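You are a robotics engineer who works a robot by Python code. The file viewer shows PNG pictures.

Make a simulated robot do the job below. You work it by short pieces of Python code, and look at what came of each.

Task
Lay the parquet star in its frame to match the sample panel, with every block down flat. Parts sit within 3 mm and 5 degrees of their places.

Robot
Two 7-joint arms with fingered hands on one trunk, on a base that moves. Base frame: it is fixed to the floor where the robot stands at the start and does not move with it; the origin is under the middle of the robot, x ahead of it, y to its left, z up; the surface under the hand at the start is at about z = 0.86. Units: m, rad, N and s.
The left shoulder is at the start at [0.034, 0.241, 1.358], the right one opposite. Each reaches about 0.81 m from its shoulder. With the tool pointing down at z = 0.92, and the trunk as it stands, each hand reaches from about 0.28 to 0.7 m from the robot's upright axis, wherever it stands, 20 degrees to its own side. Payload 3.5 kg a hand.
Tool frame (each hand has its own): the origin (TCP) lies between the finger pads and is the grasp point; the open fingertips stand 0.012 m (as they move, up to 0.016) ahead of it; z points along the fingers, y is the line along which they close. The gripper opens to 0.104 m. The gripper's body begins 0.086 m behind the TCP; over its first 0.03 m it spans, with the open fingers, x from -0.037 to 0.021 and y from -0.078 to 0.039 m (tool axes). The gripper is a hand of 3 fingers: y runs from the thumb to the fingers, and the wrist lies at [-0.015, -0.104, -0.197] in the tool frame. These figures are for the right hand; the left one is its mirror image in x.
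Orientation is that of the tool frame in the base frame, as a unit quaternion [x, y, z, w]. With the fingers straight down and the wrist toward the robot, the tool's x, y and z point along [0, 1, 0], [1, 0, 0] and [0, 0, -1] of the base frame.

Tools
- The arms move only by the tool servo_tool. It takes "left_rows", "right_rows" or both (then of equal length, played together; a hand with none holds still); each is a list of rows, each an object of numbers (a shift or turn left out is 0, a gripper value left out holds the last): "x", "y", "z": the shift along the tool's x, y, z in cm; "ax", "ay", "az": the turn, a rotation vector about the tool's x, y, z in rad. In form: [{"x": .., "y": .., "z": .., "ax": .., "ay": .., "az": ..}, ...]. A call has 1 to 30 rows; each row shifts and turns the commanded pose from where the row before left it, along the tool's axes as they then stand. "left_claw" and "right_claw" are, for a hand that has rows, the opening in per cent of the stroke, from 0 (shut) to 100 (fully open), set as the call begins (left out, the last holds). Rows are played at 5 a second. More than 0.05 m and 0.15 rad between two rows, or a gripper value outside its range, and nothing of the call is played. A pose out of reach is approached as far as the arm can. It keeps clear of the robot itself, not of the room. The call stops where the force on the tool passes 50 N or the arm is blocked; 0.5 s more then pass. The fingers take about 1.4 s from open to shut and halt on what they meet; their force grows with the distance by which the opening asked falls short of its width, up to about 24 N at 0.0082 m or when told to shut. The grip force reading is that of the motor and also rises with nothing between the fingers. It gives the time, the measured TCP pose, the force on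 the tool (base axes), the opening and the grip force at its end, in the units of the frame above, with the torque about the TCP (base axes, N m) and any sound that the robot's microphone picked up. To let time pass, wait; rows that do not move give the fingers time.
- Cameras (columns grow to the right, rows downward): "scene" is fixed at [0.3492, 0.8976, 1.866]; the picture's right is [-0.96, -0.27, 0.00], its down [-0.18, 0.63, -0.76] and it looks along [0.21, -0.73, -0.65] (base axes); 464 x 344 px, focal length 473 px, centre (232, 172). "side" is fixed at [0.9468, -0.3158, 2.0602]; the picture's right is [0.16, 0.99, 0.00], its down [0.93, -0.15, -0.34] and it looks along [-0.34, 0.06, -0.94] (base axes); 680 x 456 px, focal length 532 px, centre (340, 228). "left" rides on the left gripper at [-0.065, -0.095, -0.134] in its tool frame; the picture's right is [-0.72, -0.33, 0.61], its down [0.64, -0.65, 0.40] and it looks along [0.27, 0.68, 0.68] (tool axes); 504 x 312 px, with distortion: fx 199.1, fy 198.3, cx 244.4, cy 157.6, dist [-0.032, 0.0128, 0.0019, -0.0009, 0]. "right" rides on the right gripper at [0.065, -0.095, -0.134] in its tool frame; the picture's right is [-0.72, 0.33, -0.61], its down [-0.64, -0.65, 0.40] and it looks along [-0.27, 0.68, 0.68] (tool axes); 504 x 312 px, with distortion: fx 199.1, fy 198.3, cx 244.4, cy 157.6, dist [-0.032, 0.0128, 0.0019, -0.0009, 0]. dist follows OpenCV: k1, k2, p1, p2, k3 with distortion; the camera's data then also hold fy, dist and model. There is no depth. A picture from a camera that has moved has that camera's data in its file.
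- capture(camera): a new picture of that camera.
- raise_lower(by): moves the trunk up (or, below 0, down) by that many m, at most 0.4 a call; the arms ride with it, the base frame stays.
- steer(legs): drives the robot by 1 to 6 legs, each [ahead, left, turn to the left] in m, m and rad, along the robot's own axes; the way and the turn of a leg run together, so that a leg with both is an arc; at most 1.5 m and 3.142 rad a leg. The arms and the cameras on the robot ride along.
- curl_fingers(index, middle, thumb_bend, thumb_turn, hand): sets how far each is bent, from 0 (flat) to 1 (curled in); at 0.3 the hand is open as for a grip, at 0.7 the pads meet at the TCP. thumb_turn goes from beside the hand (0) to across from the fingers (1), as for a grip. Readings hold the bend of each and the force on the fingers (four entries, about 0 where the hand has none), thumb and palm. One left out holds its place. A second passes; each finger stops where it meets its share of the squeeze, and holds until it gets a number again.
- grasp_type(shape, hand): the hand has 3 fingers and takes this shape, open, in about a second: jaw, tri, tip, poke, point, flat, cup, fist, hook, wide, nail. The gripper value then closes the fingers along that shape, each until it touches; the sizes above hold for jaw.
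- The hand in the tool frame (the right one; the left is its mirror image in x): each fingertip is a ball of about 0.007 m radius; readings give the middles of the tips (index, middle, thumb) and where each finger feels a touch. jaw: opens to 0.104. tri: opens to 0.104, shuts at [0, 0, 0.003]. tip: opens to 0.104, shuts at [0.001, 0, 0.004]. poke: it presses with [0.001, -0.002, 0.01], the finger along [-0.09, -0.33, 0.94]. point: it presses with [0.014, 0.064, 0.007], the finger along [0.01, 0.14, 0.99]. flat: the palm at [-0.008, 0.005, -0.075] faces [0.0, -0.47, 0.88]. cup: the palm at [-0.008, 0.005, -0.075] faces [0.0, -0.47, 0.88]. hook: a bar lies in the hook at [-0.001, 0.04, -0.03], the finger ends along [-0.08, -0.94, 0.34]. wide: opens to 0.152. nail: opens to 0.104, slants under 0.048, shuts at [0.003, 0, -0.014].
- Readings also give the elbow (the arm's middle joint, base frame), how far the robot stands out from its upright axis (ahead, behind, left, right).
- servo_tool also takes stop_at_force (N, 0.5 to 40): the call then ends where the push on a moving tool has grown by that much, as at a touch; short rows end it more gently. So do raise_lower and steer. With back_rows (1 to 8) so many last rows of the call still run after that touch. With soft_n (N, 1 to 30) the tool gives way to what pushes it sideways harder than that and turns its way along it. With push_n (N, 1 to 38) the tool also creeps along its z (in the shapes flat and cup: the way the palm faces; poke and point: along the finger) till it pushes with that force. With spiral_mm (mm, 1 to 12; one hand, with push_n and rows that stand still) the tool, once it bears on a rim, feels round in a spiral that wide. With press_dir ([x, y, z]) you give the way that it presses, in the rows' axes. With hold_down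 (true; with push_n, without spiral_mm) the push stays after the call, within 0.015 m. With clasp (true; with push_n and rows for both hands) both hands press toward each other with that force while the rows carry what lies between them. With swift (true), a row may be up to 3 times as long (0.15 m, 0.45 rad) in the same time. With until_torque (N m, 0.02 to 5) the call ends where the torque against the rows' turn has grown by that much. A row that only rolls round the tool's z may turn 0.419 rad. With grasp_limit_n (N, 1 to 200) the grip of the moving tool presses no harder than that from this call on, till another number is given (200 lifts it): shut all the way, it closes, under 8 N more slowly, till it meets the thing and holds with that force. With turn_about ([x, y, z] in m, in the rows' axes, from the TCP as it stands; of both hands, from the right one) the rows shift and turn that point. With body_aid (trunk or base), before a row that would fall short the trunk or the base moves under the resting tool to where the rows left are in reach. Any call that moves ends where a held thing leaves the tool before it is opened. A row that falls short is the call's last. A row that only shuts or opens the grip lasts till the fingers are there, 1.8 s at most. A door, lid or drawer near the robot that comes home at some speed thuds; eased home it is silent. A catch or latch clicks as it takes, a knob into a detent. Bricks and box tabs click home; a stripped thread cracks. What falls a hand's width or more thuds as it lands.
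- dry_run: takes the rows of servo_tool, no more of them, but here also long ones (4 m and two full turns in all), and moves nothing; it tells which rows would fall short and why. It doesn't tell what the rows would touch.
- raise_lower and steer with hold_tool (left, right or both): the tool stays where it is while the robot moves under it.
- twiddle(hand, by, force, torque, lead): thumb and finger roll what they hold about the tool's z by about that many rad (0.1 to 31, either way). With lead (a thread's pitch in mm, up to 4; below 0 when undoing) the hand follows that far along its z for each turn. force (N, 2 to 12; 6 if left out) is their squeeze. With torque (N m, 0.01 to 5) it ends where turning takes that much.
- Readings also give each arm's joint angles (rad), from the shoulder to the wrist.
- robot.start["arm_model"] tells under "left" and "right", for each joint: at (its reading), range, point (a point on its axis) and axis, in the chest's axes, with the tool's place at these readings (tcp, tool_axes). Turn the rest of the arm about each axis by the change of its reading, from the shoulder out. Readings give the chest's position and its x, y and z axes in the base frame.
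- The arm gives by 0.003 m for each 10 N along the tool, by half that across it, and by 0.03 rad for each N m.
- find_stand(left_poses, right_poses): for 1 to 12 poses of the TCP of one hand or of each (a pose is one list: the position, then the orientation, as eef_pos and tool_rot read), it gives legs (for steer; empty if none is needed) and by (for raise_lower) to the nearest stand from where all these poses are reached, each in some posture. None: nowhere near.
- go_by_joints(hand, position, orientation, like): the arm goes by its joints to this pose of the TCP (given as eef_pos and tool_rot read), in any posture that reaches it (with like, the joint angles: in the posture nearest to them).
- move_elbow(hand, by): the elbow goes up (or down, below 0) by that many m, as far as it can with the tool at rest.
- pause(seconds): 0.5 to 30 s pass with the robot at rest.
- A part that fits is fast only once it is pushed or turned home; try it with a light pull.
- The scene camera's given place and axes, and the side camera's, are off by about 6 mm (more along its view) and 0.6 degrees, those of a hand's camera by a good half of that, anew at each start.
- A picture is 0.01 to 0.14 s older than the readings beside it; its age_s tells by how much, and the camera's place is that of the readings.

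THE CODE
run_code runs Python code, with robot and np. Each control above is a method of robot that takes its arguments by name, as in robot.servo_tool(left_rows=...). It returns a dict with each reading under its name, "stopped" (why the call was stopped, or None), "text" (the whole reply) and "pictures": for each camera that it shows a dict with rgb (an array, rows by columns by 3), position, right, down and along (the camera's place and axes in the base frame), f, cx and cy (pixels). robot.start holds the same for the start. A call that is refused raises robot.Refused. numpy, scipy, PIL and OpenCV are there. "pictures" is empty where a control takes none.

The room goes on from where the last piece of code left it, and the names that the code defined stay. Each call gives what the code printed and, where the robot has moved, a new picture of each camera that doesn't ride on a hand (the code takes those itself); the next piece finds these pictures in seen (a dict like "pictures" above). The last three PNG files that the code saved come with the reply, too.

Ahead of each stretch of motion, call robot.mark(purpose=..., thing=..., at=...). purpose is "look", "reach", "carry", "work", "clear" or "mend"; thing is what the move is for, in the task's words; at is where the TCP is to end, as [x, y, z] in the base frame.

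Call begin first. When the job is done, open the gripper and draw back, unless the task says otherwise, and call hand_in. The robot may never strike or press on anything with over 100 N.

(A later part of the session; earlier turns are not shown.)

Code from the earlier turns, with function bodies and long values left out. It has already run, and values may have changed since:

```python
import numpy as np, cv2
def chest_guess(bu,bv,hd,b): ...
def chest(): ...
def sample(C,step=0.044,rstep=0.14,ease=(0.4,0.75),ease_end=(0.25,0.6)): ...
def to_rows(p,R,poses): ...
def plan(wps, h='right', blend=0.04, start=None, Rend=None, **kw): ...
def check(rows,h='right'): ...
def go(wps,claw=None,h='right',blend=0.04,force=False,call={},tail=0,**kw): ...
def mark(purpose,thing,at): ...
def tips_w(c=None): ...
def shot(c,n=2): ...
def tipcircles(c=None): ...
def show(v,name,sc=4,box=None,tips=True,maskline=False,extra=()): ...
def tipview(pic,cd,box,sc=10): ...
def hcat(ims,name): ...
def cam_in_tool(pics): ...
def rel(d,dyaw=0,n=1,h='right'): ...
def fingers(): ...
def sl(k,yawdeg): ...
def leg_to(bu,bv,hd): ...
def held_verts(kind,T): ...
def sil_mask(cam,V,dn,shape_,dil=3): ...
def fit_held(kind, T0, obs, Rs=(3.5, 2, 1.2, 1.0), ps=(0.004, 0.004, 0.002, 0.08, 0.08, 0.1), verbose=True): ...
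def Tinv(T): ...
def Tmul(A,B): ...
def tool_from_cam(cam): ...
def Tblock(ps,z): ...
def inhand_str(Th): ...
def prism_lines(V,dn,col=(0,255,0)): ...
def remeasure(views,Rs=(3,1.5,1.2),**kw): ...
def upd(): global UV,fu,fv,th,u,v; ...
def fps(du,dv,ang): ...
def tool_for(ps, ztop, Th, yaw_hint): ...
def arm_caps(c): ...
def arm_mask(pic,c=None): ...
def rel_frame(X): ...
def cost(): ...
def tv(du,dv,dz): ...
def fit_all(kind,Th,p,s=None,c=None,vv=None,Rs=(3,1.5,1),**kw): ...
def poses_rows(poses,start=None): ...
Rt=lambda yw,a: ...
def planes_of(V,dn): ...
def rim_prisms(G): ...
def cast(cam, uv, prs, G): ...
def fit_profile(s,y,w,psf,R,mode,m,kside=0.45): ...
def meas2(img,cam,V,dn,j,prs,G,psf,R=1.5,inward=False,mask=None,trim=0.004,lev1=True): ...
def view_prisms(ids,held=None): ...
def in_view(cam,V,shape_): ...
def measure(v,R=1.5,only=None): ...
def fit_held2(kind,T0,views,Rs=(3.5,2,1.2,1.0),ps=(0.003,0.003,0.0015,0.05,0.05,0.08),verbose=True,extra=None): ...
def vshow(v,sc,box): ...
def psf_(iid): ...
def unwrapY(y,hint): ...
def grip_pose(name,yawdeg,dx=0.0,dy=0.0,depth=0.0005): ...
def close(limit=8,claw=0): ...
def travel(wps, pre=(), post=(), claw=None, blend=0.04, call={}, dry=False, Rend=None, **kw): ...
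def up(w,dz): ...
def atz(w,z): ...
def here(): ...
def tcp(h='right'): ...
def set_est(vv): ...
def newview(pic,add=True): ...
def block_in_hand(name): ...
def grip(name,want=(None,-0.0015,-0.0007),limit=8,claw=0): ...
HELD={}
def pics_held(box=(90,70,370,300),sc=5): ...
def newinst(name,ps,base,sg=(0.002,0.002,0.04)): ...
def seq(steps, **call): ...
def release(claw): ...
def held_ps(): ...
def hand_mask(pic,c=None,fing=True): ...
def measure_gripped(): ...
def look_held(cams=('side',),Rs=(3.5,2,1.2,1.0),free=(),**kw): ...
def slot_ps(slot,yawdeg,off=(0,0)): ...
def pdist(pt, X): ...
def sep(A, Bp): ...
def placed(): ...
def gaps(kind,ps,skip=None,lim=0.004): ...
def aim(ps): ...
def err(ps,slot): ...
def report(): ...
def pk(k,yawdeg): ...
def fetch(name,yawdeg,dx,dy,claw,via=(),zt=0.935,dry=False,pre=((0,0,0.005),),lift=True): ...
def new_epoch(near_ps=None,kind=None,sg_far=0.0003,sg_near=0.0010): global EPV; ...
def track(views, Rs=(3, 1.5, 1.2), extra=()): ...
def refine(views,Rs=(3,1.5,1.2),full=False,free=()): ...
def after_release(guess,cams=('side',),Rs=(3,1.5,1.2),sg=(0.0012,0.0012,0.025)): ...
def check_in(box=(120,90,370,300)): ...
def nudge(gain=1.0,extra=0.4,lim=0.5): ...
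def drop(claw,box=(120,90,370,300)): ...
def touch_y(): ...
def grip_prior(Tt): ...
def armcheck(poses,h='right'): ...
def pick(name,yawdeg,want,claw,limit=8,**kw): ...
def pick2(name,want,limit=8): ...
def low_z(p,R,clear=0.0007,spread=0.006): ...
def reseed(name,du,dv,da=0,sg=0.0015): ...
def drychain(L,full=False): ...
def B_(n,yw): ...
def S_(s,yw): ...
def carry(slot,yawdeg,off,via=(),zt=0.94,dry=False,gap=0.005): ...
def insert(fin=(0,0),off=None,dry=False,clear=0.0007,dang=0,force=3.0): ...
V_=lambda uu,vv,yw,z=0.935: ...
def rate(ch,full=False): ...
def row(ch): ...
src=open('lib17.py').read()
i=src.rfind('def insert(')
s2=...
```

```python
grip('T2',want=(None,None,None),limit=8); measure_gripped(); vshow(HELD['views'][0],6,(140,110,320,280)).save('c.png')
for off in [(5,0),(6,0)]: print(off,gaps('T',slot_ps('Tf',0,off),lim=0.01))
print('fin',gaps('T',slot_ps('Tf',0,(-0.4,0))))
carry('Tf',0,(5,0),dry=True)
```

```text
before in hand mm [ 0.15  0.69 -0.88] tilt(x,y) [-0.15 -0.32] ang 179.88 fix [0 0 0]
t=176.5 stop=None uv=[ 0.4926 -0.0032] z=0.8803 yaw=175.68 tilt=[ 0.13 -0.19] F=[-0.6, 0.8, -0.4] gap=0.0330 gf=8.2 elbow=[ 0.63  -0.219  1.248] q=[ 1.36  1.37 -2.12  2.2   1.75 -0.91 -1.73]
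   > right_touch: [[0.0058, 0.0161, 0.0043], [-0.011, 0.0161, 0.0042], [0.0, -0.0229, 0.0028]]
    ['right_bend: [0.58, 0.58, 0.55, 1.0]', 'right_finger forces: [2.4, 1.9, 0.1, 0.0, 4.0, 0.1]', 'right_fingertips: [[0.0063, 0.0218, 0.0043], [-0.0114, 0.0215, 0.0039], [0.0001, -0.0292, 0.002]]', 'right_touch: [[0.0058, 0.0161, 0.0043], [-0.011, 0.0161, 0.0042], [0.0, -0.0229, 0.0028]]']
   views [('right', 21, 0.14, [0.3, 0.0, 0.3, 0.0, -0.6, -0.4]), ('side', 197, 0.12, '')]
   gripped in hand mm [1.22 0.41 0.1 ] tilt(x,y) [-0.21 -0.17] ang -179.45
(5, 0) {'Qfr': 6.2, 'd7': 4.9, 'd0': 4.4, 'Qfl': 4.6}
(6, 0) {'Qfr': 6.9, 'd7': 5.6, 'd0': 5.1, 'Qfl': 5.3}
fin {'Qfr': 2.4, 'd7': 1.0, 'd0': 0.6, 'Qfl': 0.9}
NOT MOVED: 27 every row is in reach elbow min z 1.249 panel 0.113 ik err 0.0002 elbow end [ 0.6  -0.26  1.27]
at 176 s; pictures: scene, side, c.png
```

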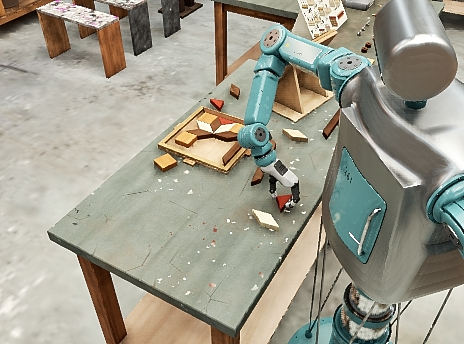

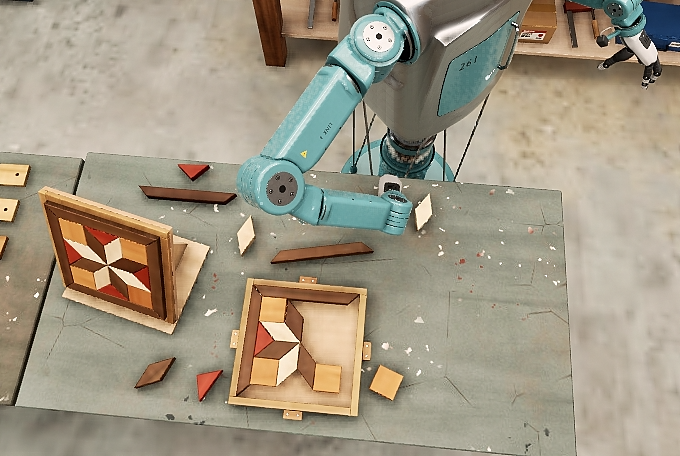

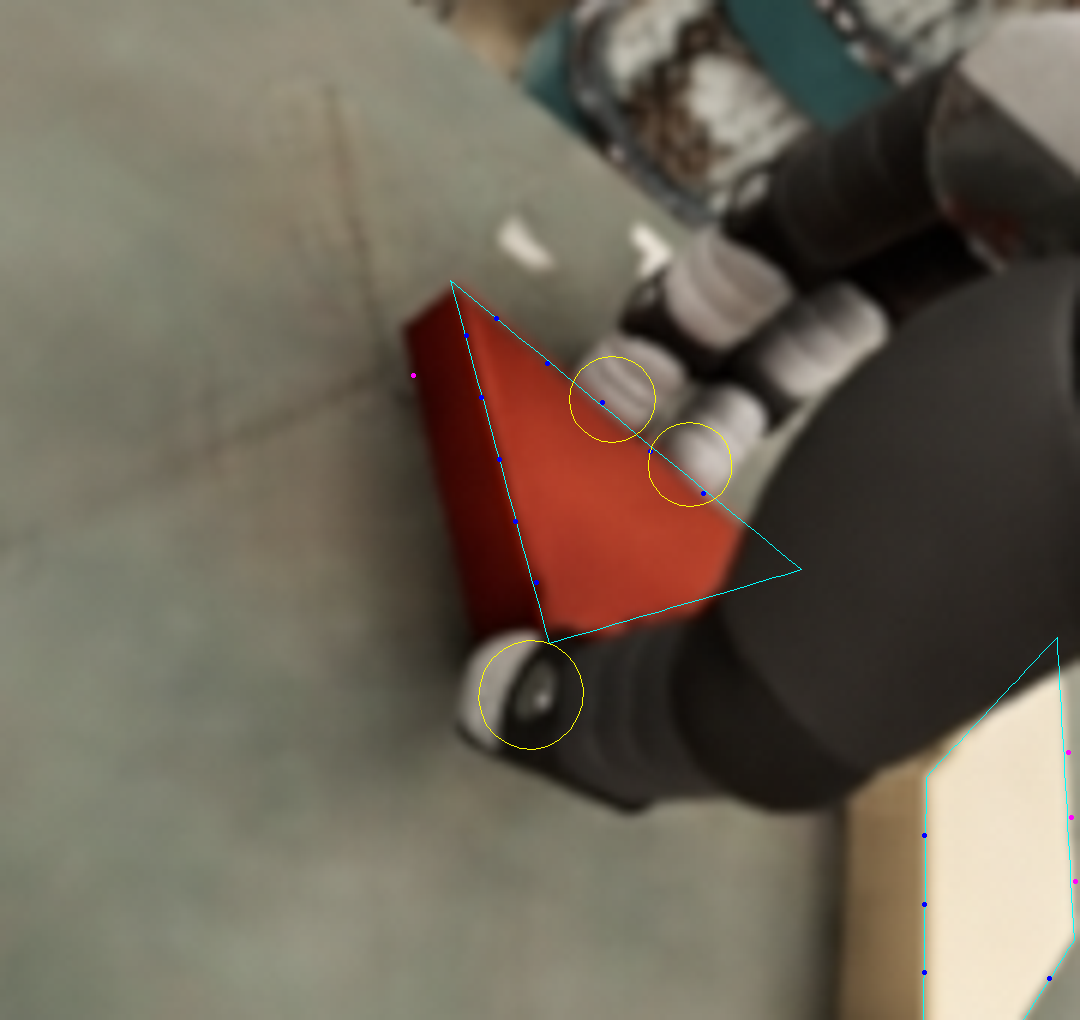

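```python
r=carry('Tf',0,(5,0))
if r is not None:
    T=look_held(); pics_held((120,90,370,300),5); insert(fin=(-0.5,0),dry=True); report()
```

```text
t=182.4 stop=None uv=[ 0.9263 -0.1707] z=0.9154 yaw=-0.31 tilt=[-0.23  0.11] F=[-0.6, 0.5, -0.4] gap=0.0316 gf=7.8 elbow=[ 0.602 -0.261  1.263] q=[ 1.    1.57 -1.55  1.31  1.11 -0.47  0.98]
   > right_touch: [[0.0062, 0.0167, 0.0044], [-0.0114, 0.0153, 0.0055], [0.0004, -0.0228, 0.0026]]
   rows 27 miss mm [-0.38 -1.46  0.46] yaw deg 0.24
    ['right_bend: [0.59, 0.58, 0.55, 1.0]', 'right_finger forces: [4.6, 3.3, 0.1, 0.0, 7.9, 0.1]', 'right_fingertips: [[0.0063, 0.0218, 0.0043], [-0.0107, 0.0216, 0.0049], [0.001, -0.0278, 0.0036]]', 'right_touch: [[0.0062, 0.0167, 0.0044], [-0.0114, 0.0153, 0.0055], [0.0004, -0.0228, 0.0026]]']
   views [('right', 154, 0.16, [-0.0, -0.5, -0.3, 1.1, 0.4, 0.3])]
   held n [10] mad 0.31 sd [0.57 0.32 0.54] [0.68 1.   0.93]
   hand only  in hand mm [0.79 0.84 0.19] tilt(x,y) [ 0.53 -0.61] ang 178.34
   held n [9, 0] mad 0.23 sd [0.59 0.32 0.54] [0.67 1.02 1.  ]
   all        in hand mm [0.85 0.97 0.16] tilt(x,y) [ 0.59 -0.74] ang 178.74
   bottom corners (frame mm) [[62.9, -0.7], [100.4, -40.3], [102.5, 36.9]] over floor [23.5 24.6 23.5]
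   fix [-1.15  1.14] slack [ 0.11 -0.69] yaw 1.54 down -10.9 slide [-5.5 -0. ] gaps on entry {} at the end {'Qfr': 2.5, 'd7': 0.9, 'd0': 0.6, 'Qfl': 0.9}
   S2 Sr [-0.31 -1.59  0.12] {'Qnr': 1.5, 'Tr': 1.8, 'd6': 1.8, 'Qfr': 0.9}
   S4 Sn [-0.86  1.03 -0.22] {'Qnr': 0.4, 'd4': -0.2}
   Q2 Qnr [-1.04 -0.68  0.41] {'Sr': 1.5, 'Sn': 0.4, 'd4': 1.4, 'd5': 0.5, 'Tr': 0.5}
   D2 d4 [-2.58  1.2   1.55] {'Sn': -0.2, 'Qnr': 1.4, 'd5': 0.8, 'd0': 0.7}
   L4 d5 [-1.25  1.78  0.52] {'Qnr': 0.5, 'd4': 0.8, 'Tr': 1.5, 'd6': -1.0, 'd7': 1.4, 'd0': 1.4}
   T3 Tr [-1.73 -0.4   0.17] {'Sr': 1.8, 'Qnr': 0.5, 'd5': 1.5, 'd6': -0.2, 'Qfr': 1.3}
   D3 d6 [-2.34 -0.83  0.98] {'Sr': 1.8, 'd5': -1.0, 'Tr': -0.2, 'Qfr': 0.3, 'd7': 1.8}
   Q3 Qfr [-1.6  -0.95 -0.33] {'Sr': 0.9, 'Tr': 1.3, 'd6': 0.3, 'd7': 1.2}
   L3 d7 [-0.98 -0.09  0.15] {'d5': 1.4, 'd6': 1.8, 'Qfr': 1.2, 'd0': 1.1}
   D1 d0 [-1.97  0.86 -2.1 ] {'d4': 0.7, 'd5': 1.4, 'd7': 1.1, 'Qfl': -0.4}
   Q1 Qfl [-0.7  -0.15 -0.57] {'d0': -0.4}
at 182 s; pictures: scene, side, a.png, b.png
```

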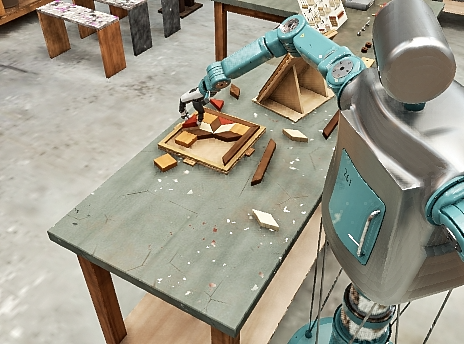

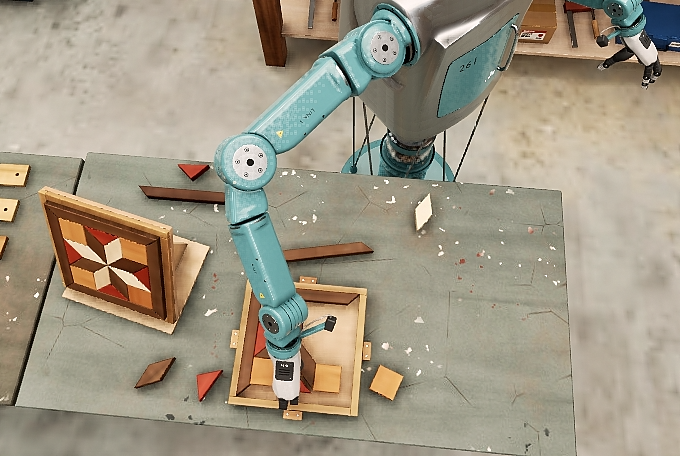

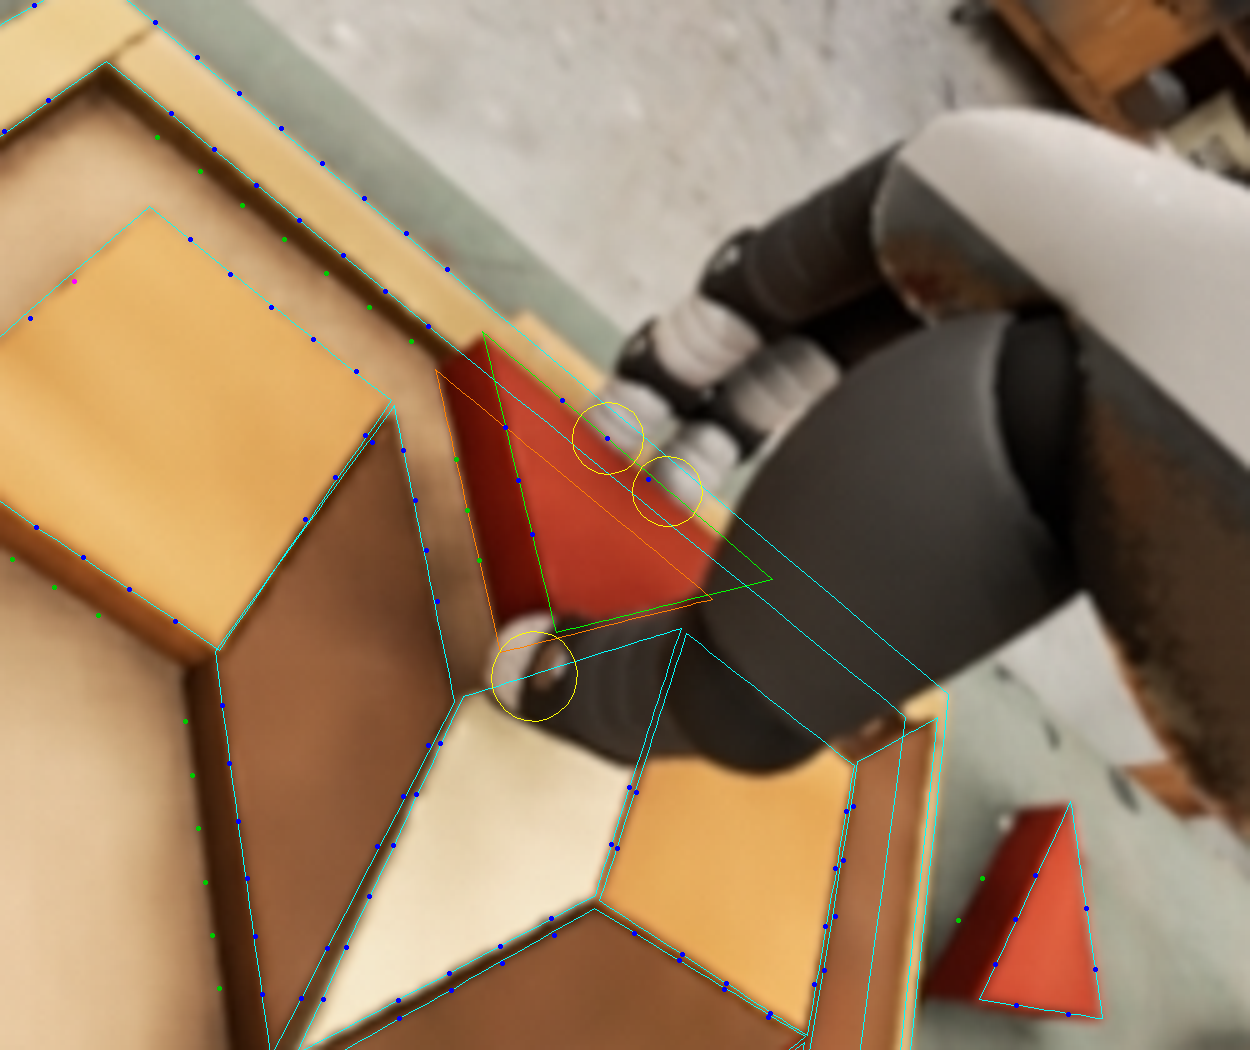

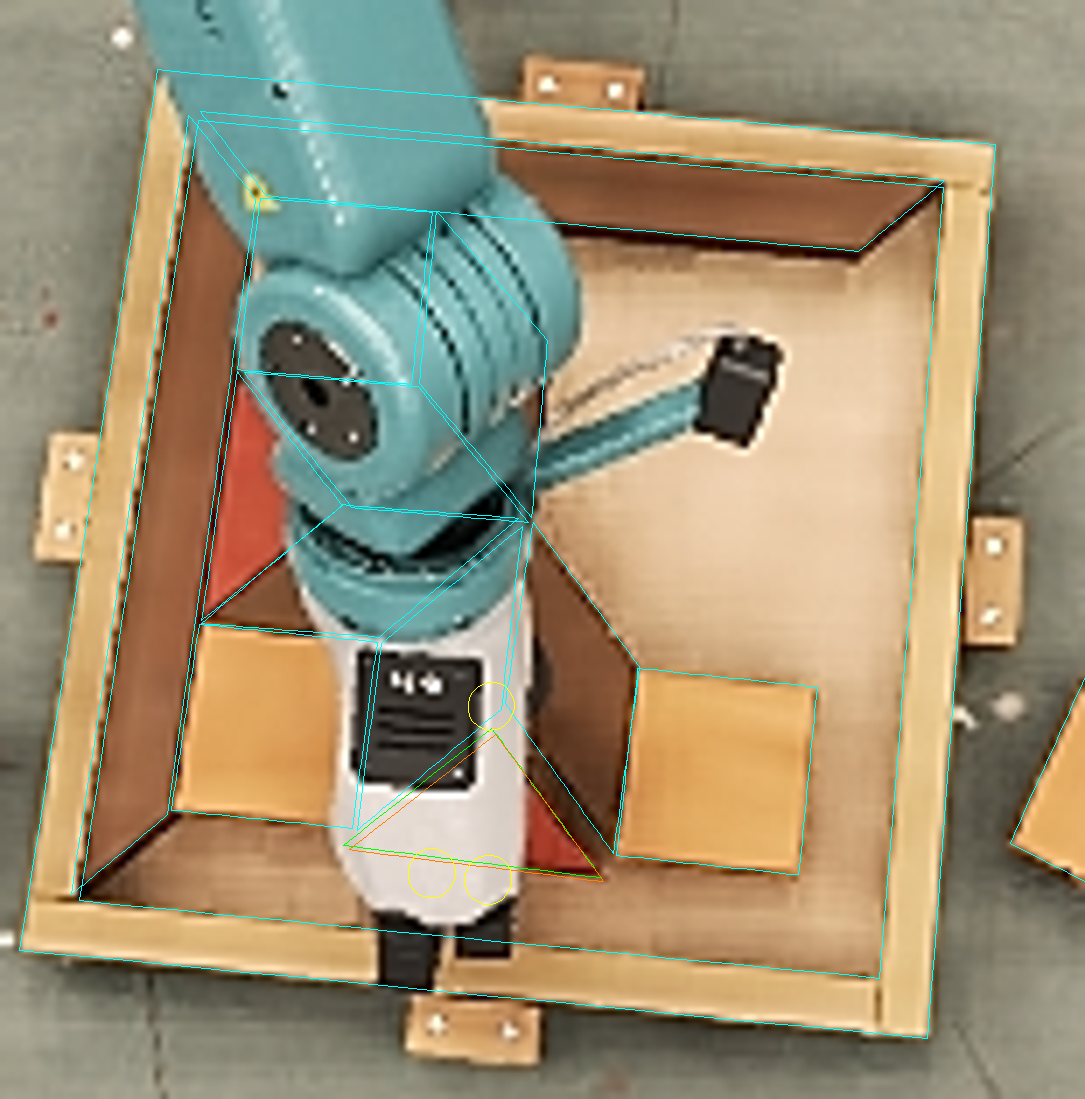

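```python
insert(fin=(-0.6,0),dang=-0.5); g0=check_in(); report()
```

```text
fix [-1.16  1.15] slack [ 0.11 -0.69] yaw 1.04 down -10.9 slide [-5.6 -0. ] gaps on entry {} at the end {'Qfr': 2.3, 'd7': 0.5, 'd0': 0.8, 'Qfl': 1.2}
t=184.1 stop=None uv=[ 0.9198 -0.1681] z=0.9052 yaw=0.58 tilt=[-0.32  0.04] F=[-0.3, 0.0, -0.5] gap=0.0316 gf=8.0 elbow=[ 0.602 -0.262  1.264] q=[ 0.98  1.57 -1.57  1.32  1.06 -0.44  1.03]
   > right_touch: [[0.006, 0.0165, 0.0045], [-0.0105, 0.0159, 0.0049], [0.0, -0.0236, 0.0027]]
    ['right_bend: [0.59, 0.58, 0.55, 1.0]', 'right_finger forces: [4.6, 3.4, 0.0, 0.1, 7.9, 0.0]', 'right_fingertips: [[0.0063, 0.0218, 0.0043], [-0.0107, 0.0216, 0.0049], [0.001, -0.0278, 0.0036]]', 'right_touch: [[0.006, 0.0165, 0.0045], [-0.0105, 0.0159, 0.0049], [0.0, -0.0236, 0.0027]]']
   views [('right', 154, 0.11, [-0.0, -0.1, 0.7, 0.3, -1.3, 0.3])]
   held n [3] mad 0.16 sd [2.59 1.6  0.55] [1.1  1.09 1.11]
   hand only  in hand mm [0.87 0.96 0.1 ] tilt(x,y) [-0.18 -0.18] ang 179.90
   held n [3, 0] mad 0.15 sd [2.59 1.6  0.55] [1.1  1.09 1.11]
   all        in hand mm [0.87 0.95 0.1 ] tilt(x,y) [-0.2  -0.17] ang 179.91
   bottom corners (frame mm) [[56.2, -0.4], [95.1, -38.6], [94.5, 38.6]] over floor [12.4 12.5 12.5]
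   now [-0.41 -0.17  0.48] wanted [-0.6 -0.  -0.5] {'Qfr': 2.6, 'd7': 1.2, 'd0': 0.8, 'Qfl': 1.2}
   S2 Sr [-0.31 -1.84  0.08] {'Qnr': 1.7, 'Tr': 2.0, 'd6': 1.8, 'Qfr': 1.2}
   S4 Sn [-0.86  1.03 -0.22] {'Qnr': 0.4, 'd4': -0.2}
   Q2 Qnr [-1.04 -0.68  0.41] {'Sr': 1.7, 'Sn': 0.4, 'd4': 1.4, 'd5': 0.5, 'Tr': 0.5}
   D2 d4 [-2.58  1.2   1.55] {'Sn': -0.2, 'Qnr': 1.4, 'd5': 0.9, 'd0': 1.1}
   L4 d5 [-1.21  1.78  0.49] {'Qnr': 0.5, 'd4': 0.9, 'Tr': 1.6, 'd6': -0.8, 'd7': 1.1, 'd0': 1.2}
   T3 Tr [-1.73 -0.54  0.07] {'Sr': 2.0, 'Qnr': 0.5, 'd5': 1.6, 'd6': -0.2, 'Qfr': 1.4}
   D3 d6 [-2.39 -1.04  0.61] {'Sr': 1.8, 'd5': -0.8, 'Tr': -0.2, 'Qfr': 0.8, 'd7': 1.7}
   Q3 Qfr [-1.55 -1.03 -0.25] {'Sr': 1.2, 'Tr': 1.4, 'd6': 0.8, 'd7': 1.2}
   L3 d7 [-1.28 -0.23  0.09] {'d5': 1.1, 'd6': 1.7, 'Qfr': 1.2, 'd0': 1.4}
   D1 d0 [-1.87  0.99 -1.65] {'d4': 1.1, 'd5': 1.2, 'd7': 1.4, 'Qfl': -0.4}
   Q1 Qfl [-0.69  0.06 -0.41] {'d0': -0.4}
at 184 s; pictures: scene, side, a.png, b.png
```

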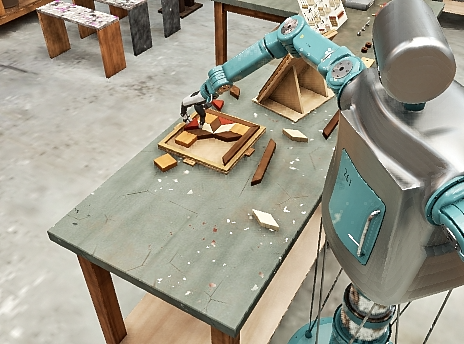

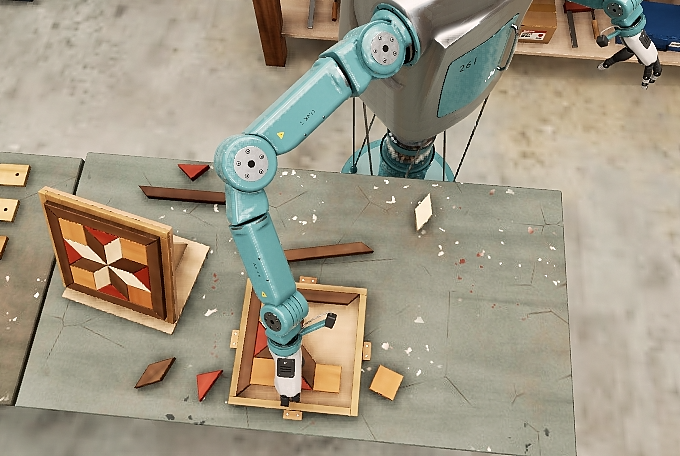

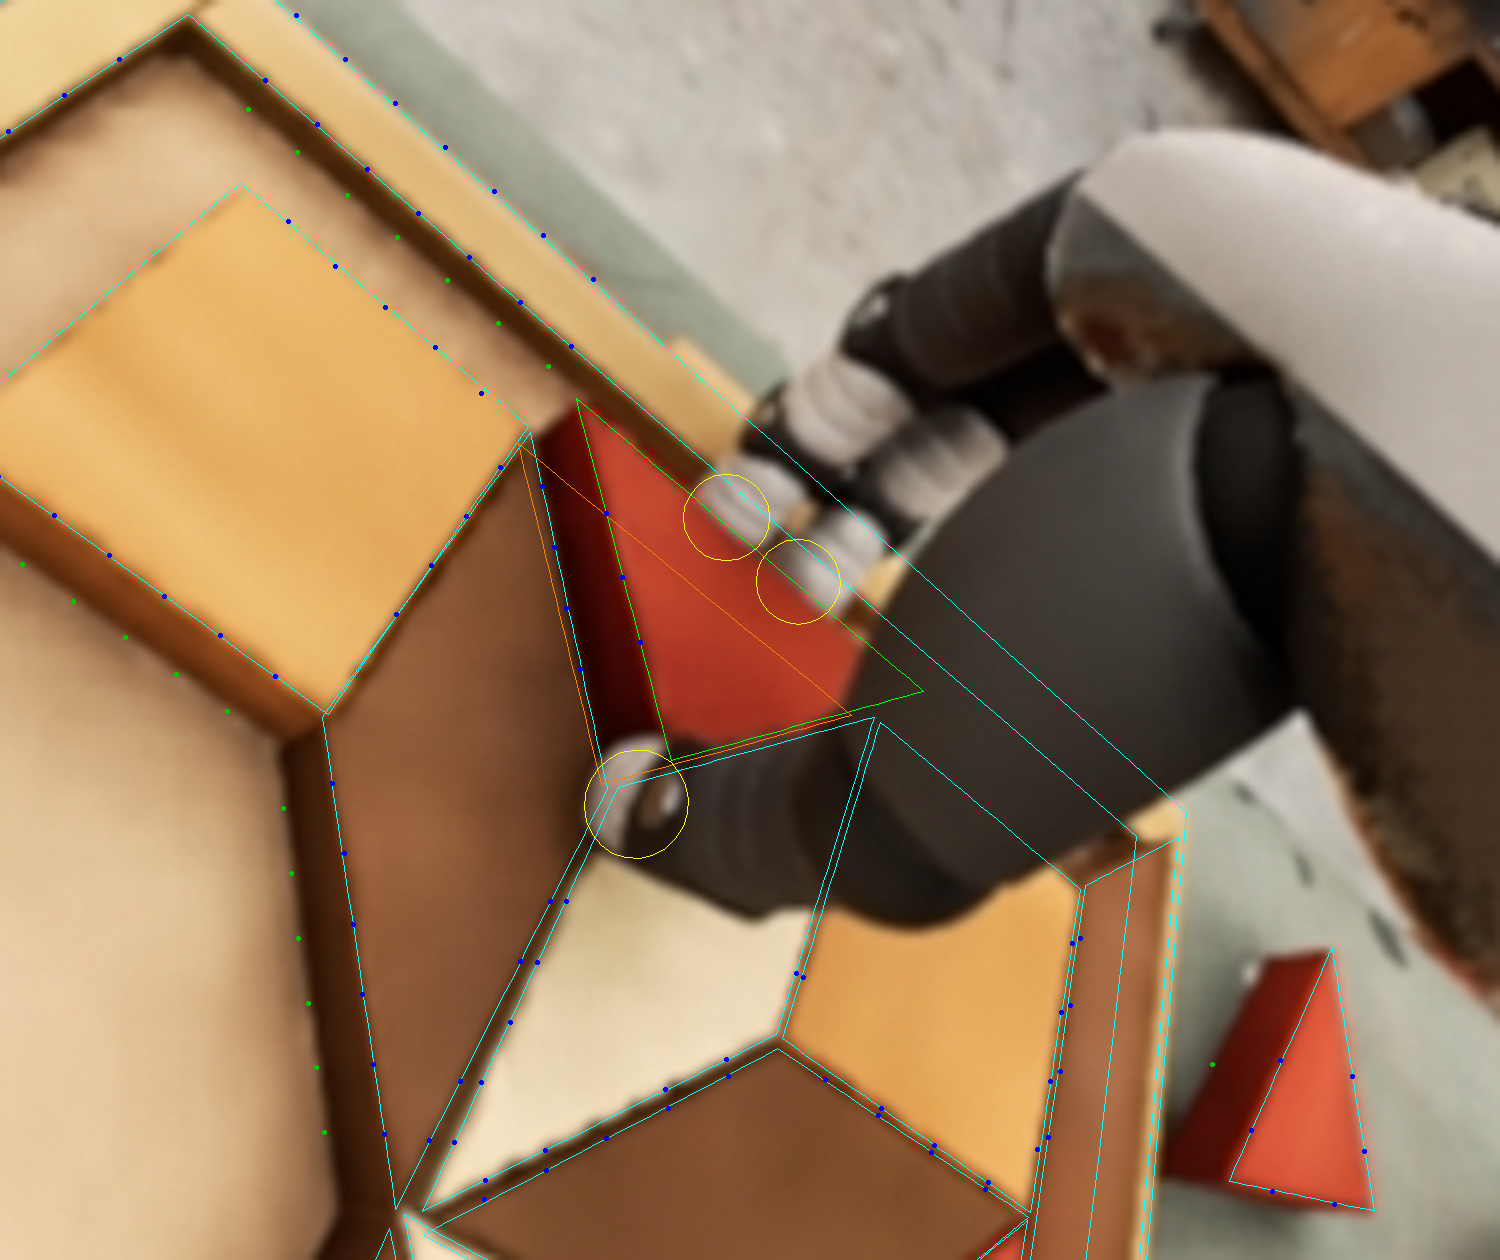

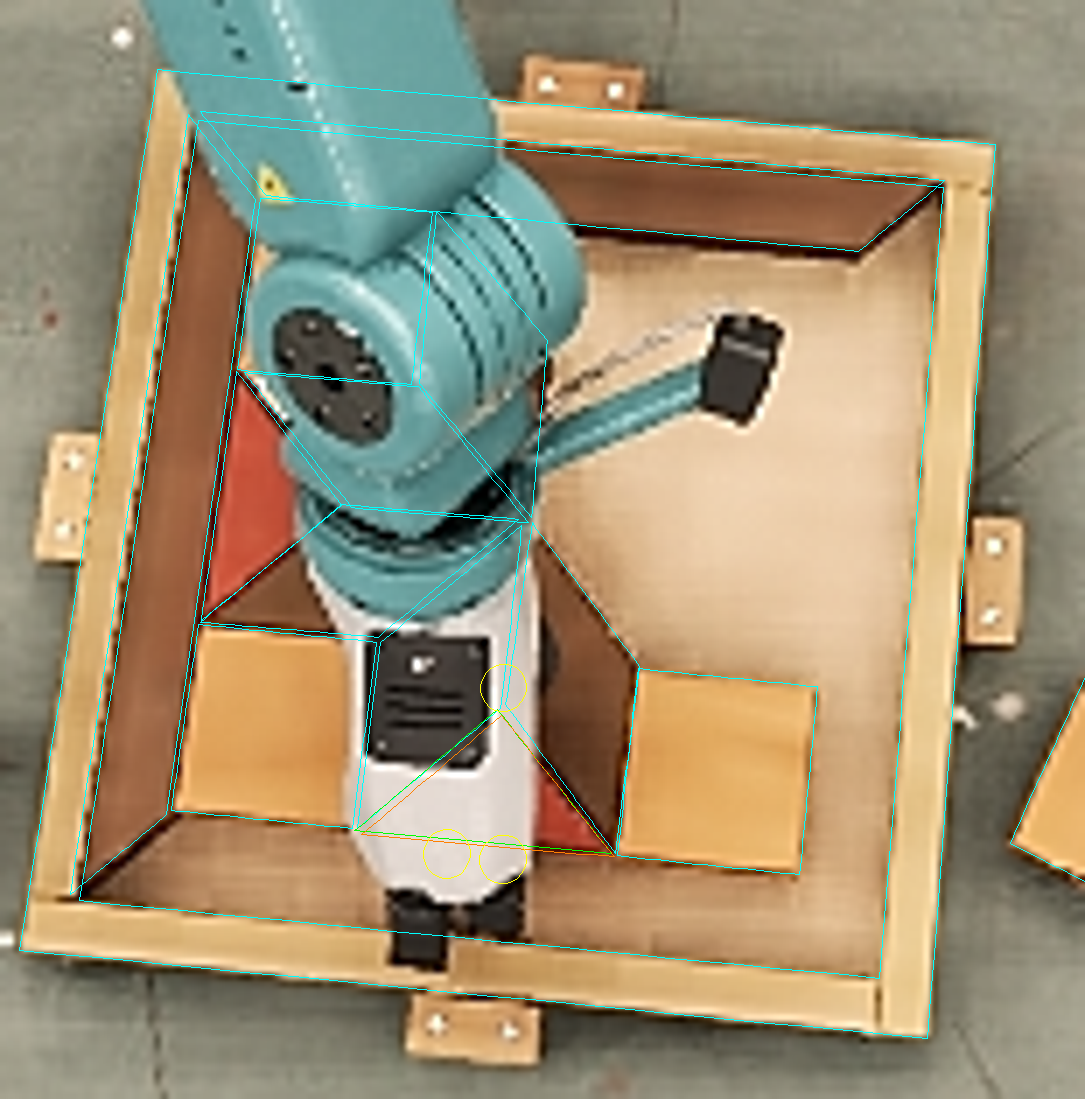

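```python
k=drop(45)
```

```text
t=185.2 stop=None uv=[ 0.9197 -0.1682] z=0.9052 yaw=0.58 tilt=[-0.32  0.04] F=[0.7, 0.6, -0.7] gap=0.0461 gf=0.1 elbow=[ 0.602 -0.262  1.264] q=[ 0.98  1.57 -1.57  1.32  1.06 -0.44  1.03]
    ['right_bend: [0.52, 0.52, 0.52, 1.0]', 'right_finger forces: [0.1, 0.1, 0.1, 0.1, 0.1, 0.0]', 'right_fingertips: [[0.0067, 0.0299, 0.005], [-0.0105, 0.0302, 0.0042], [0.0001, -0.0321, 0.0036]]']
   views [('right', 169, 0.13, [0.1, 0.3, 0.6, 0.1, -1.3, -0.2]), ('side', 132, 0.12, '')]
   laid T2 [-0.4   0.41 -0.74] drop shift [ 0.01  0.58 -1.22] sd [0.21 0.22 0.41]
   S2 Sr [-0.26 -1.8   0.06] {'Qnr': 1.6, 'Tr': 1.9, 'd6': 1.5, 'Qfr': 1.2}
   S4 Sn [-0.86  1.03 -0.21] {'Qnr': 0.4, 'd4': -0.2}
   Q2 Qnr [-1.04 -0.68  0.41] {'Sr': 1.6, 'Sn': 0.4, 'd4': 1.4, 'd5': 0.5, 'Tr': 0.5}
   D2 d4 [-2.58  1.2   1.55] {'Sn': -0.2, 'Qnr': 1.4, 'd5': 0.8, 'd0': 1.0}
   L4 d5 [-1.3   1.78  0.55] {'Qnr': 0.5, 'd4': 0.8, 'Tr': 1.6, 'd6': -0.6, 'd7': 1.1, 'd0': 1.2}
   T3 Tr [-1.73 -0.59  0.04] {'Sr': 1.9, 'Qnr': 0.5, 'd5': 1.6, 'd6': -0.3, 'Qfr': 1.4}
   D3 d6 [-2.32 -1.25  0.45] {'Sr': 1.5, 'd5': -0.6, 'Tr': -0.3, 'Qfr': 0.8, 'd7': 1.6}
   Q3 Qfr [-1.56 -0.93 -0.3 ] {'Sr': 1.2, 'Tr': 1.4, 'd6': 0.8, 'd7': 1.0, 'Tf': 2.6}
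   L3 d7 [-1.44 -0.32 -0.08] {'d5': 1.1, 'd6': 1.6, 'Qfr': 1.0, 'd0': 1.5, 'Tf': 1.5}
   D1 d0 [-1.89  0.98 -1.68] {'d4': 1.0, 'd5': 1.2, 'd7': 1.5, 'Qfl': -0.4, 'Tf': 1.2}
   Q1 Qfl [-0.7 -0.  -0.4] {'d0': -0.4, 'Tf': 1.3}
   T2 Tf [-0.4   0.41 -0.74] {'Qfr': 2.6, 'd7': 1.5, 'd0': 1.2, 'Qfl': 1.3}
at 185 s; pictures: scene, side, a.png, b.png
```

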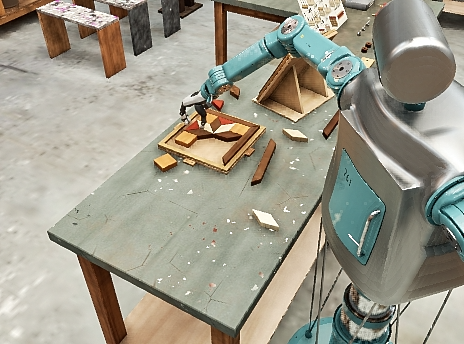

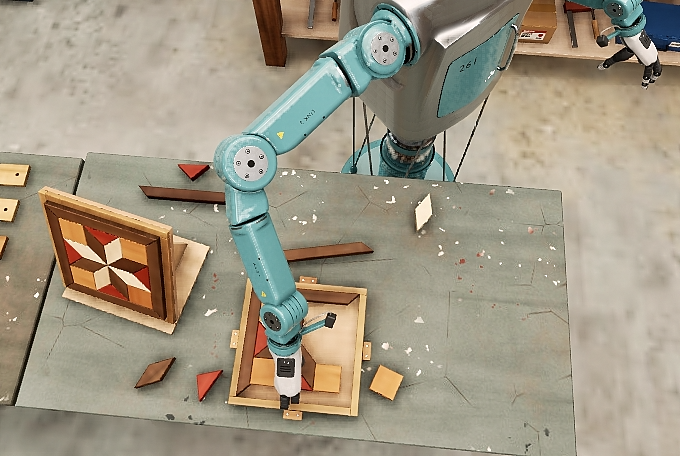

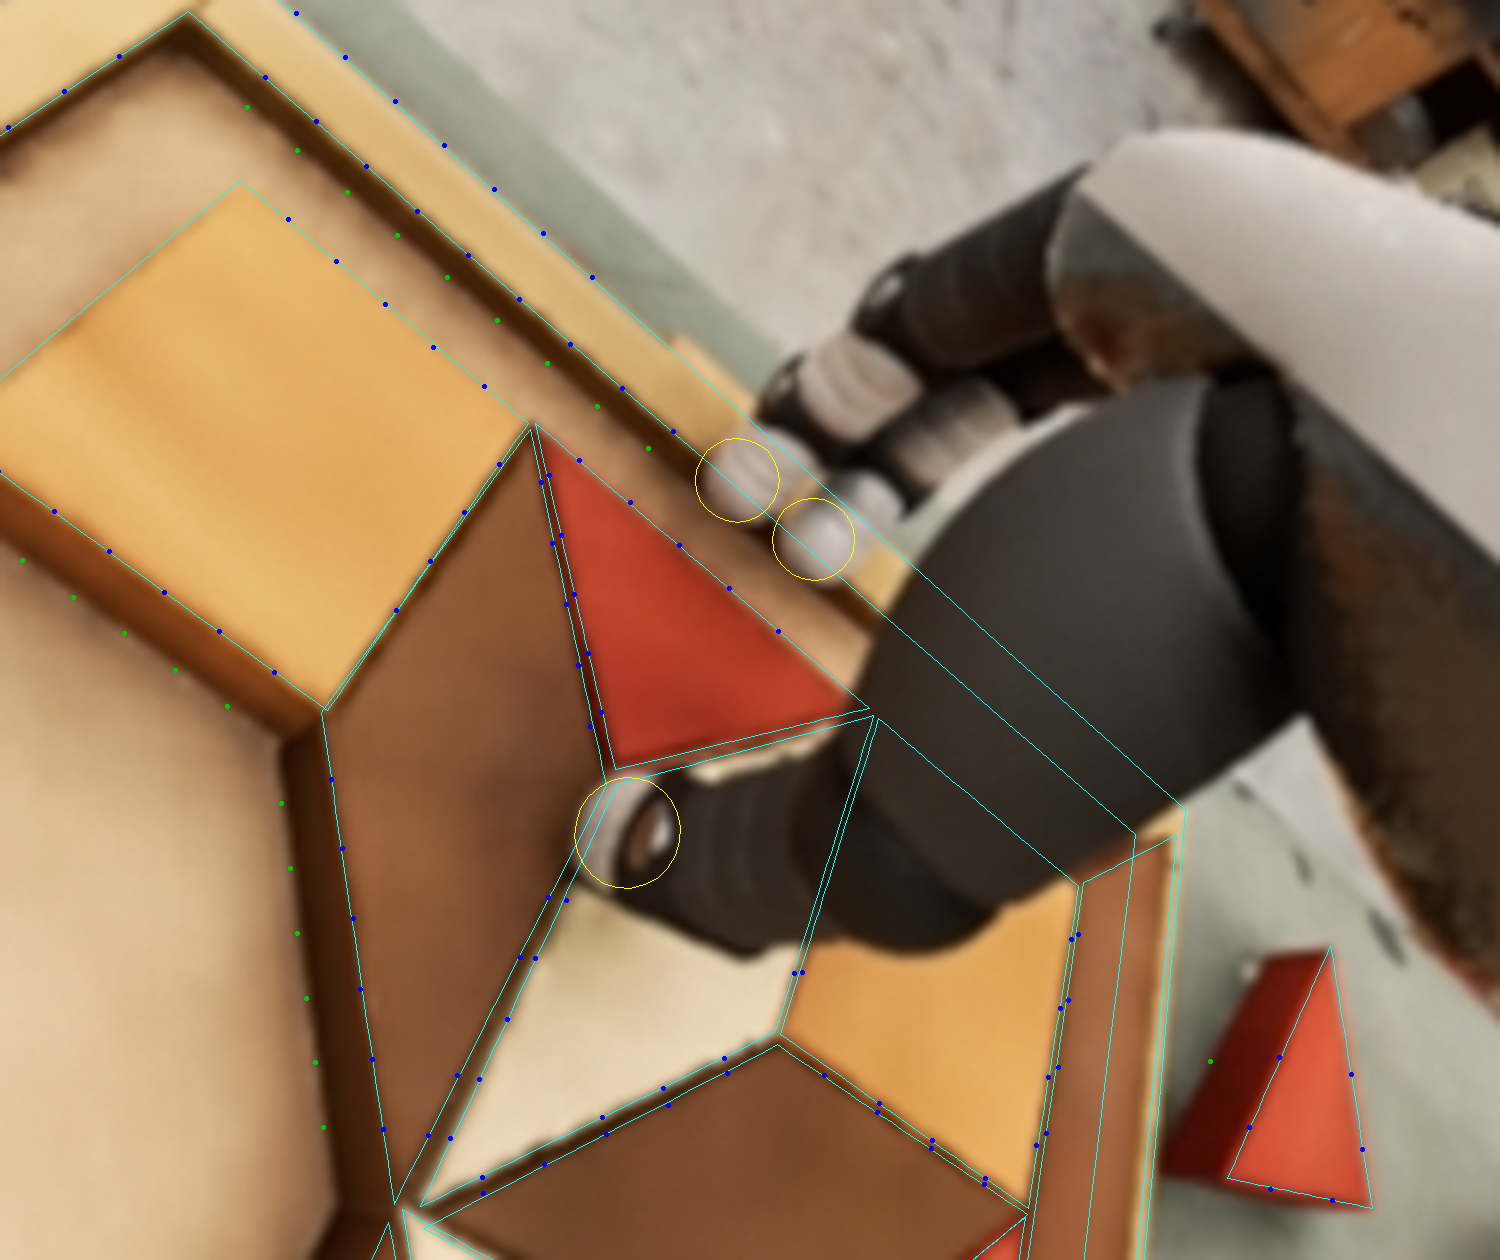

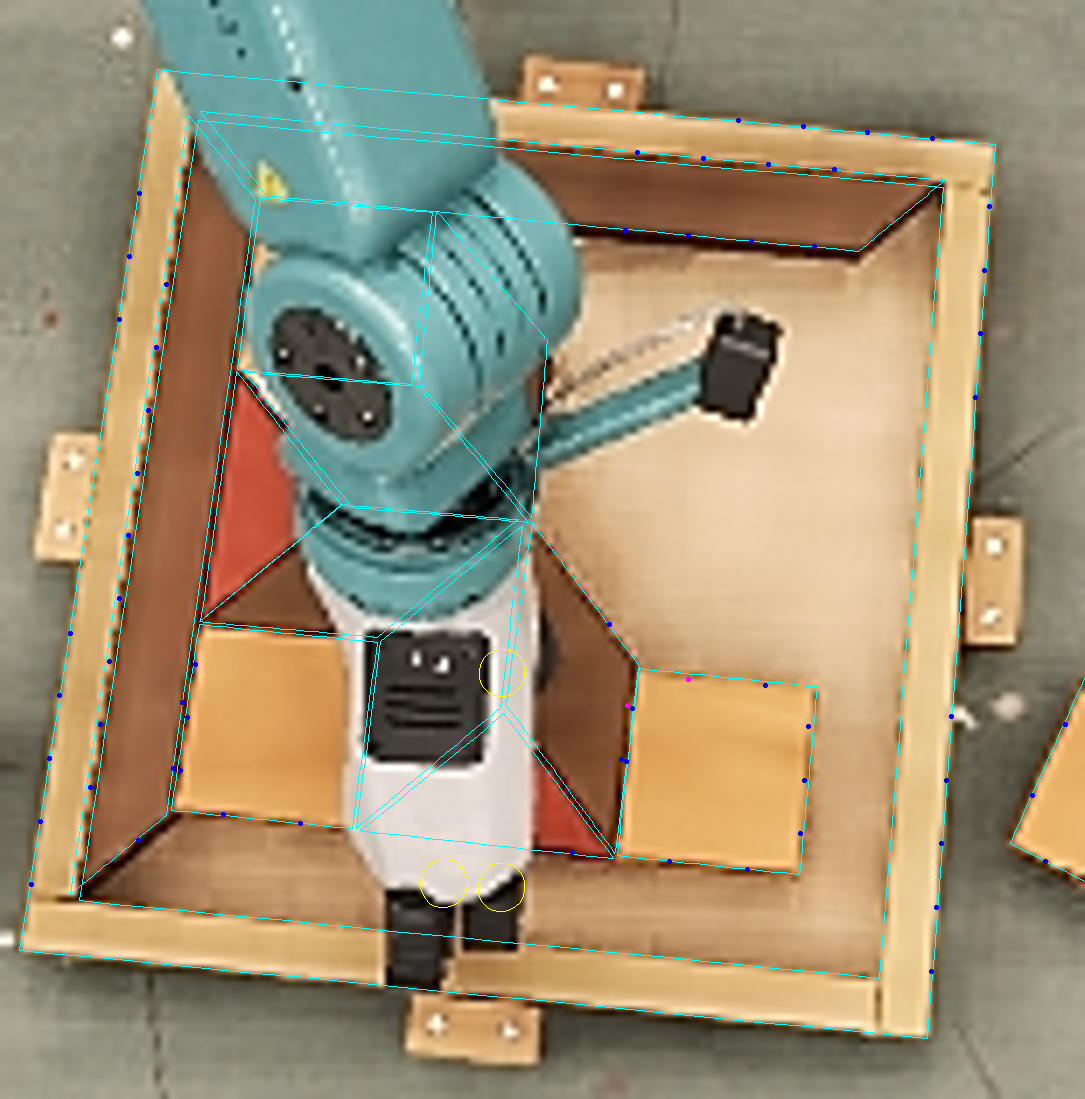

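```python
drychain([B_('S3',12),S_('Sf',0)])
drychain([B_('S3',12),S_('Sf',0),('v',0.56,-0.27,0),B_('T1',4),('v',0.56,-0.27,0),S_('Tn',0),B_('L2',63),S_('d3',45)])
drychain([B_('L2',63),S_('d1',-45)])
drychain([B_('L1',233),S_('d3',45)])
fetch('S3',12,0.0,0.001,45,dry=True)
PK2={'L1':[53],'Q4':[-21,69],'T1':[4],'L2':[63],'D4':[-114],'T4':[62],'S1':[0],'S3':[12]}
PL2={'d1':[-45],'Tn':[0],'d3':[45],'d2':[45],'Qnl':[0],'Tl':[90],'Sl':[90,-90],'Sf':[0]}
hdr=['%s/%d'%(n,y) for D in(PK2,PL2) for n,ys in D.items() for y in ys]; print(' '*22,' '.join('%7s'%h for h in hdr))
for bv in(-0.05,-0.1,-0.15):
  for hd in(35,45,55):
    for b in(-0.07,-0.33):
        st=(0.17,bv,hd,b); print('%-22s'%str(st).replace(' ',''),' '.join('%7.2f'%x for x in row(chest_guess(st[0],st[1],np.radians(st[2]),st[3]))))
```

```text
[(1, 'S3'), (2, 'Sf')]
   every row is in reach
[(1, 'S3'), (2, 'Sf'), (3, 'v'), (4, 'T1'), (5, 'v'), (6, 'Tn'), (7, 'L2'), (8, 'd3')]
   right hand would fall short: row 4, 5 (row 4: joint 2, 3, 7 at its end (1 is at the shoulder); short by 0.149 m and 0.052 rad; another posture of the arm reaches the last pose; with body_aid the robot looks for a place from which the rows are in reach)
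[(1, 'L2'), (2, 'd1'), (3, 'd1')]
   every row is in reach
[(1, 'L1'), (2, 'L1'), (3, 'L1'), (4, 'd3'), (5, 'd3')]
   every row is in reach
NOT MOVED: 13 every row is in reach elbow min z 1.266 panel 0.124 ik err 0.0001 elbow end [ 0.48 -0.35  1.29]
                         L1/53  Q4/-21   Q4/69    T1/4   L2/63 D4/-114   T4/62    S1/0   S3/12  d1/-45    Tn/0   d3/45   d2/45   Qnl/0   Tl/90   Sl/90  Sl/-90    Sf/0
(0.17,-0.05,35,-0.07)     0.37    0.04   -1.00    0.20    0.48   -1.00   -1.00    0.34    0.19    0.63    0.56    0.85    0.99    0.66    0.31    0.28   -1.00    0.41
(0.17,-0.05,35,-0.33)    -1.00    0.45    0.51    0.03    0.01   -1.00    0.10    0.23   -1.00    0.36    0.09    0.39    0.49    0.16    0.59    0.57    0.11    0.67
(0.17,-0.05,45,-0.07)     0.24    0.41    0.14    0.15    0.47   -1.00   -1.00    0.24    0.11    0.64    0.44    0.74    0.86    0.52    0.58    0.57    0.32    0.68
(0.17,-0.05,45,-0.33)    -1.00    0.48    0.64    0.04    0.02   -1.00    0.01    0.05   -1.00    0.42    0.05    0.37    0.45    0.07    0.52    0.56    0.23    0.63
(0.17,-0.05,55,-0.07)     0.13    0.75    0.40    0.18    0.42   -1.00   -1.00    0.30    0.07    0.61    0.37    0.67    0.77    0.42    0.77    0.78    0.41    0.88
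(0.17,-0.05,55,-0.33)    -1.00    0.55    0.66    0.03    0.06   -1.00   -1.00    0.05   -1.00    0.41    0.07    0.38    0.42    0.04    0.52    0.55    0.30    0.73
(0.17,-0.1,35,-0.07)      0.52   -1.00   -1.00    0.12    0.44   -1.00   -1.00    0.26    0.24    0.59    0.60    0.86    1.02    0.74    0.26    0.21   -1.00    0.35
(0.17,-0.1,35,-0.33)     -1.00    0.50    0.56    0.03    0.03    0.13    0.33    0.19   -1.00    0.30    0.10    0.37    0.49    0.22    0.54    0.56    0.11    0.61
(0.17,-0.1,45,-0.07)      0.38    0.17    0.02    0.06    0.42   -1.00   -1.00    0.14    0.14    0.59    0.47    0.73    0.86    0.58    0.56    0.52    0.09    0.65
(0.17,-0.1,45,-0.33)     -1.00    0.44    0.57   -0.01    0.05    0.16    0.28    0.04   -1.00    0.41    0.03    0.32    0.42    0.10    0.59    0.59    0.15    0.68
(0.17,-0.1,55,-0.07)      0.26    0.52    0.31    0.06    0.38   -1.00   -1.00    0.15    0.07    0.63    0.37    0.64    0.76    0.46    0.78    0.77    0.39    0.88
(0.17,-0.1,55,-0.33)     -1.00    0.51    0.68   -0.01    0.04    0.08    0.11    0.05   -1.00    0.41    0.01    0.33    0.40    0.04    0.54    0.55    0.25    0.62
(0.17,-0.15,35,-0.07)     0.70   -1.00   -1.00    0.16    0.36   -1.00   -1.00    0.19    0.32    0.36    0.67    0.91    1.08    0.76    0.16    0.09   -1.00    0.24
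(0.17,-0.15,35,-0.33)     0.10    0.48    0.55   -0.01   -1.00    0.24    0.53   -1.00   -1.00    0.26    0.15    0.38    0.52    0.31    0.54    0.53    0.11    0.53
(0.17,-0.15,45,-0.07)     0.55   -1.00   -1.00    0.08    0.33   -1.00   -1.00    0.10    0.20    0.58    0.52    0.75    0.90    0.67    0.49    0.42   -1.00    0.57
(0.17,-0.15,45,-0.33)     0.00    0.41    0.49   -0.09    0.04    0.31    0.49    0.06   -1.00    0.35    0.04    0.30    0.42    0.16    0.59    0.59    0.07    0.69
(0.17,-0.15,55,-0.07)     0.40    0.27    0.17    0.04    0.35   -1.00   -1.00    0.08    0.11    0.58    0.40    0.64    0.77    0.53    0.74    0.70    0.19    0.83
(0.17,-0.15,55,-0.33)    -1.00    0.44    0.65   -0.03    0.05    0.27    0.39   -0.05   -1.00    0.42   -1.00    0.28    0.37    0.07    0.59    0.62    0.20    0.62
at 185 s; pictures: scene, side
```

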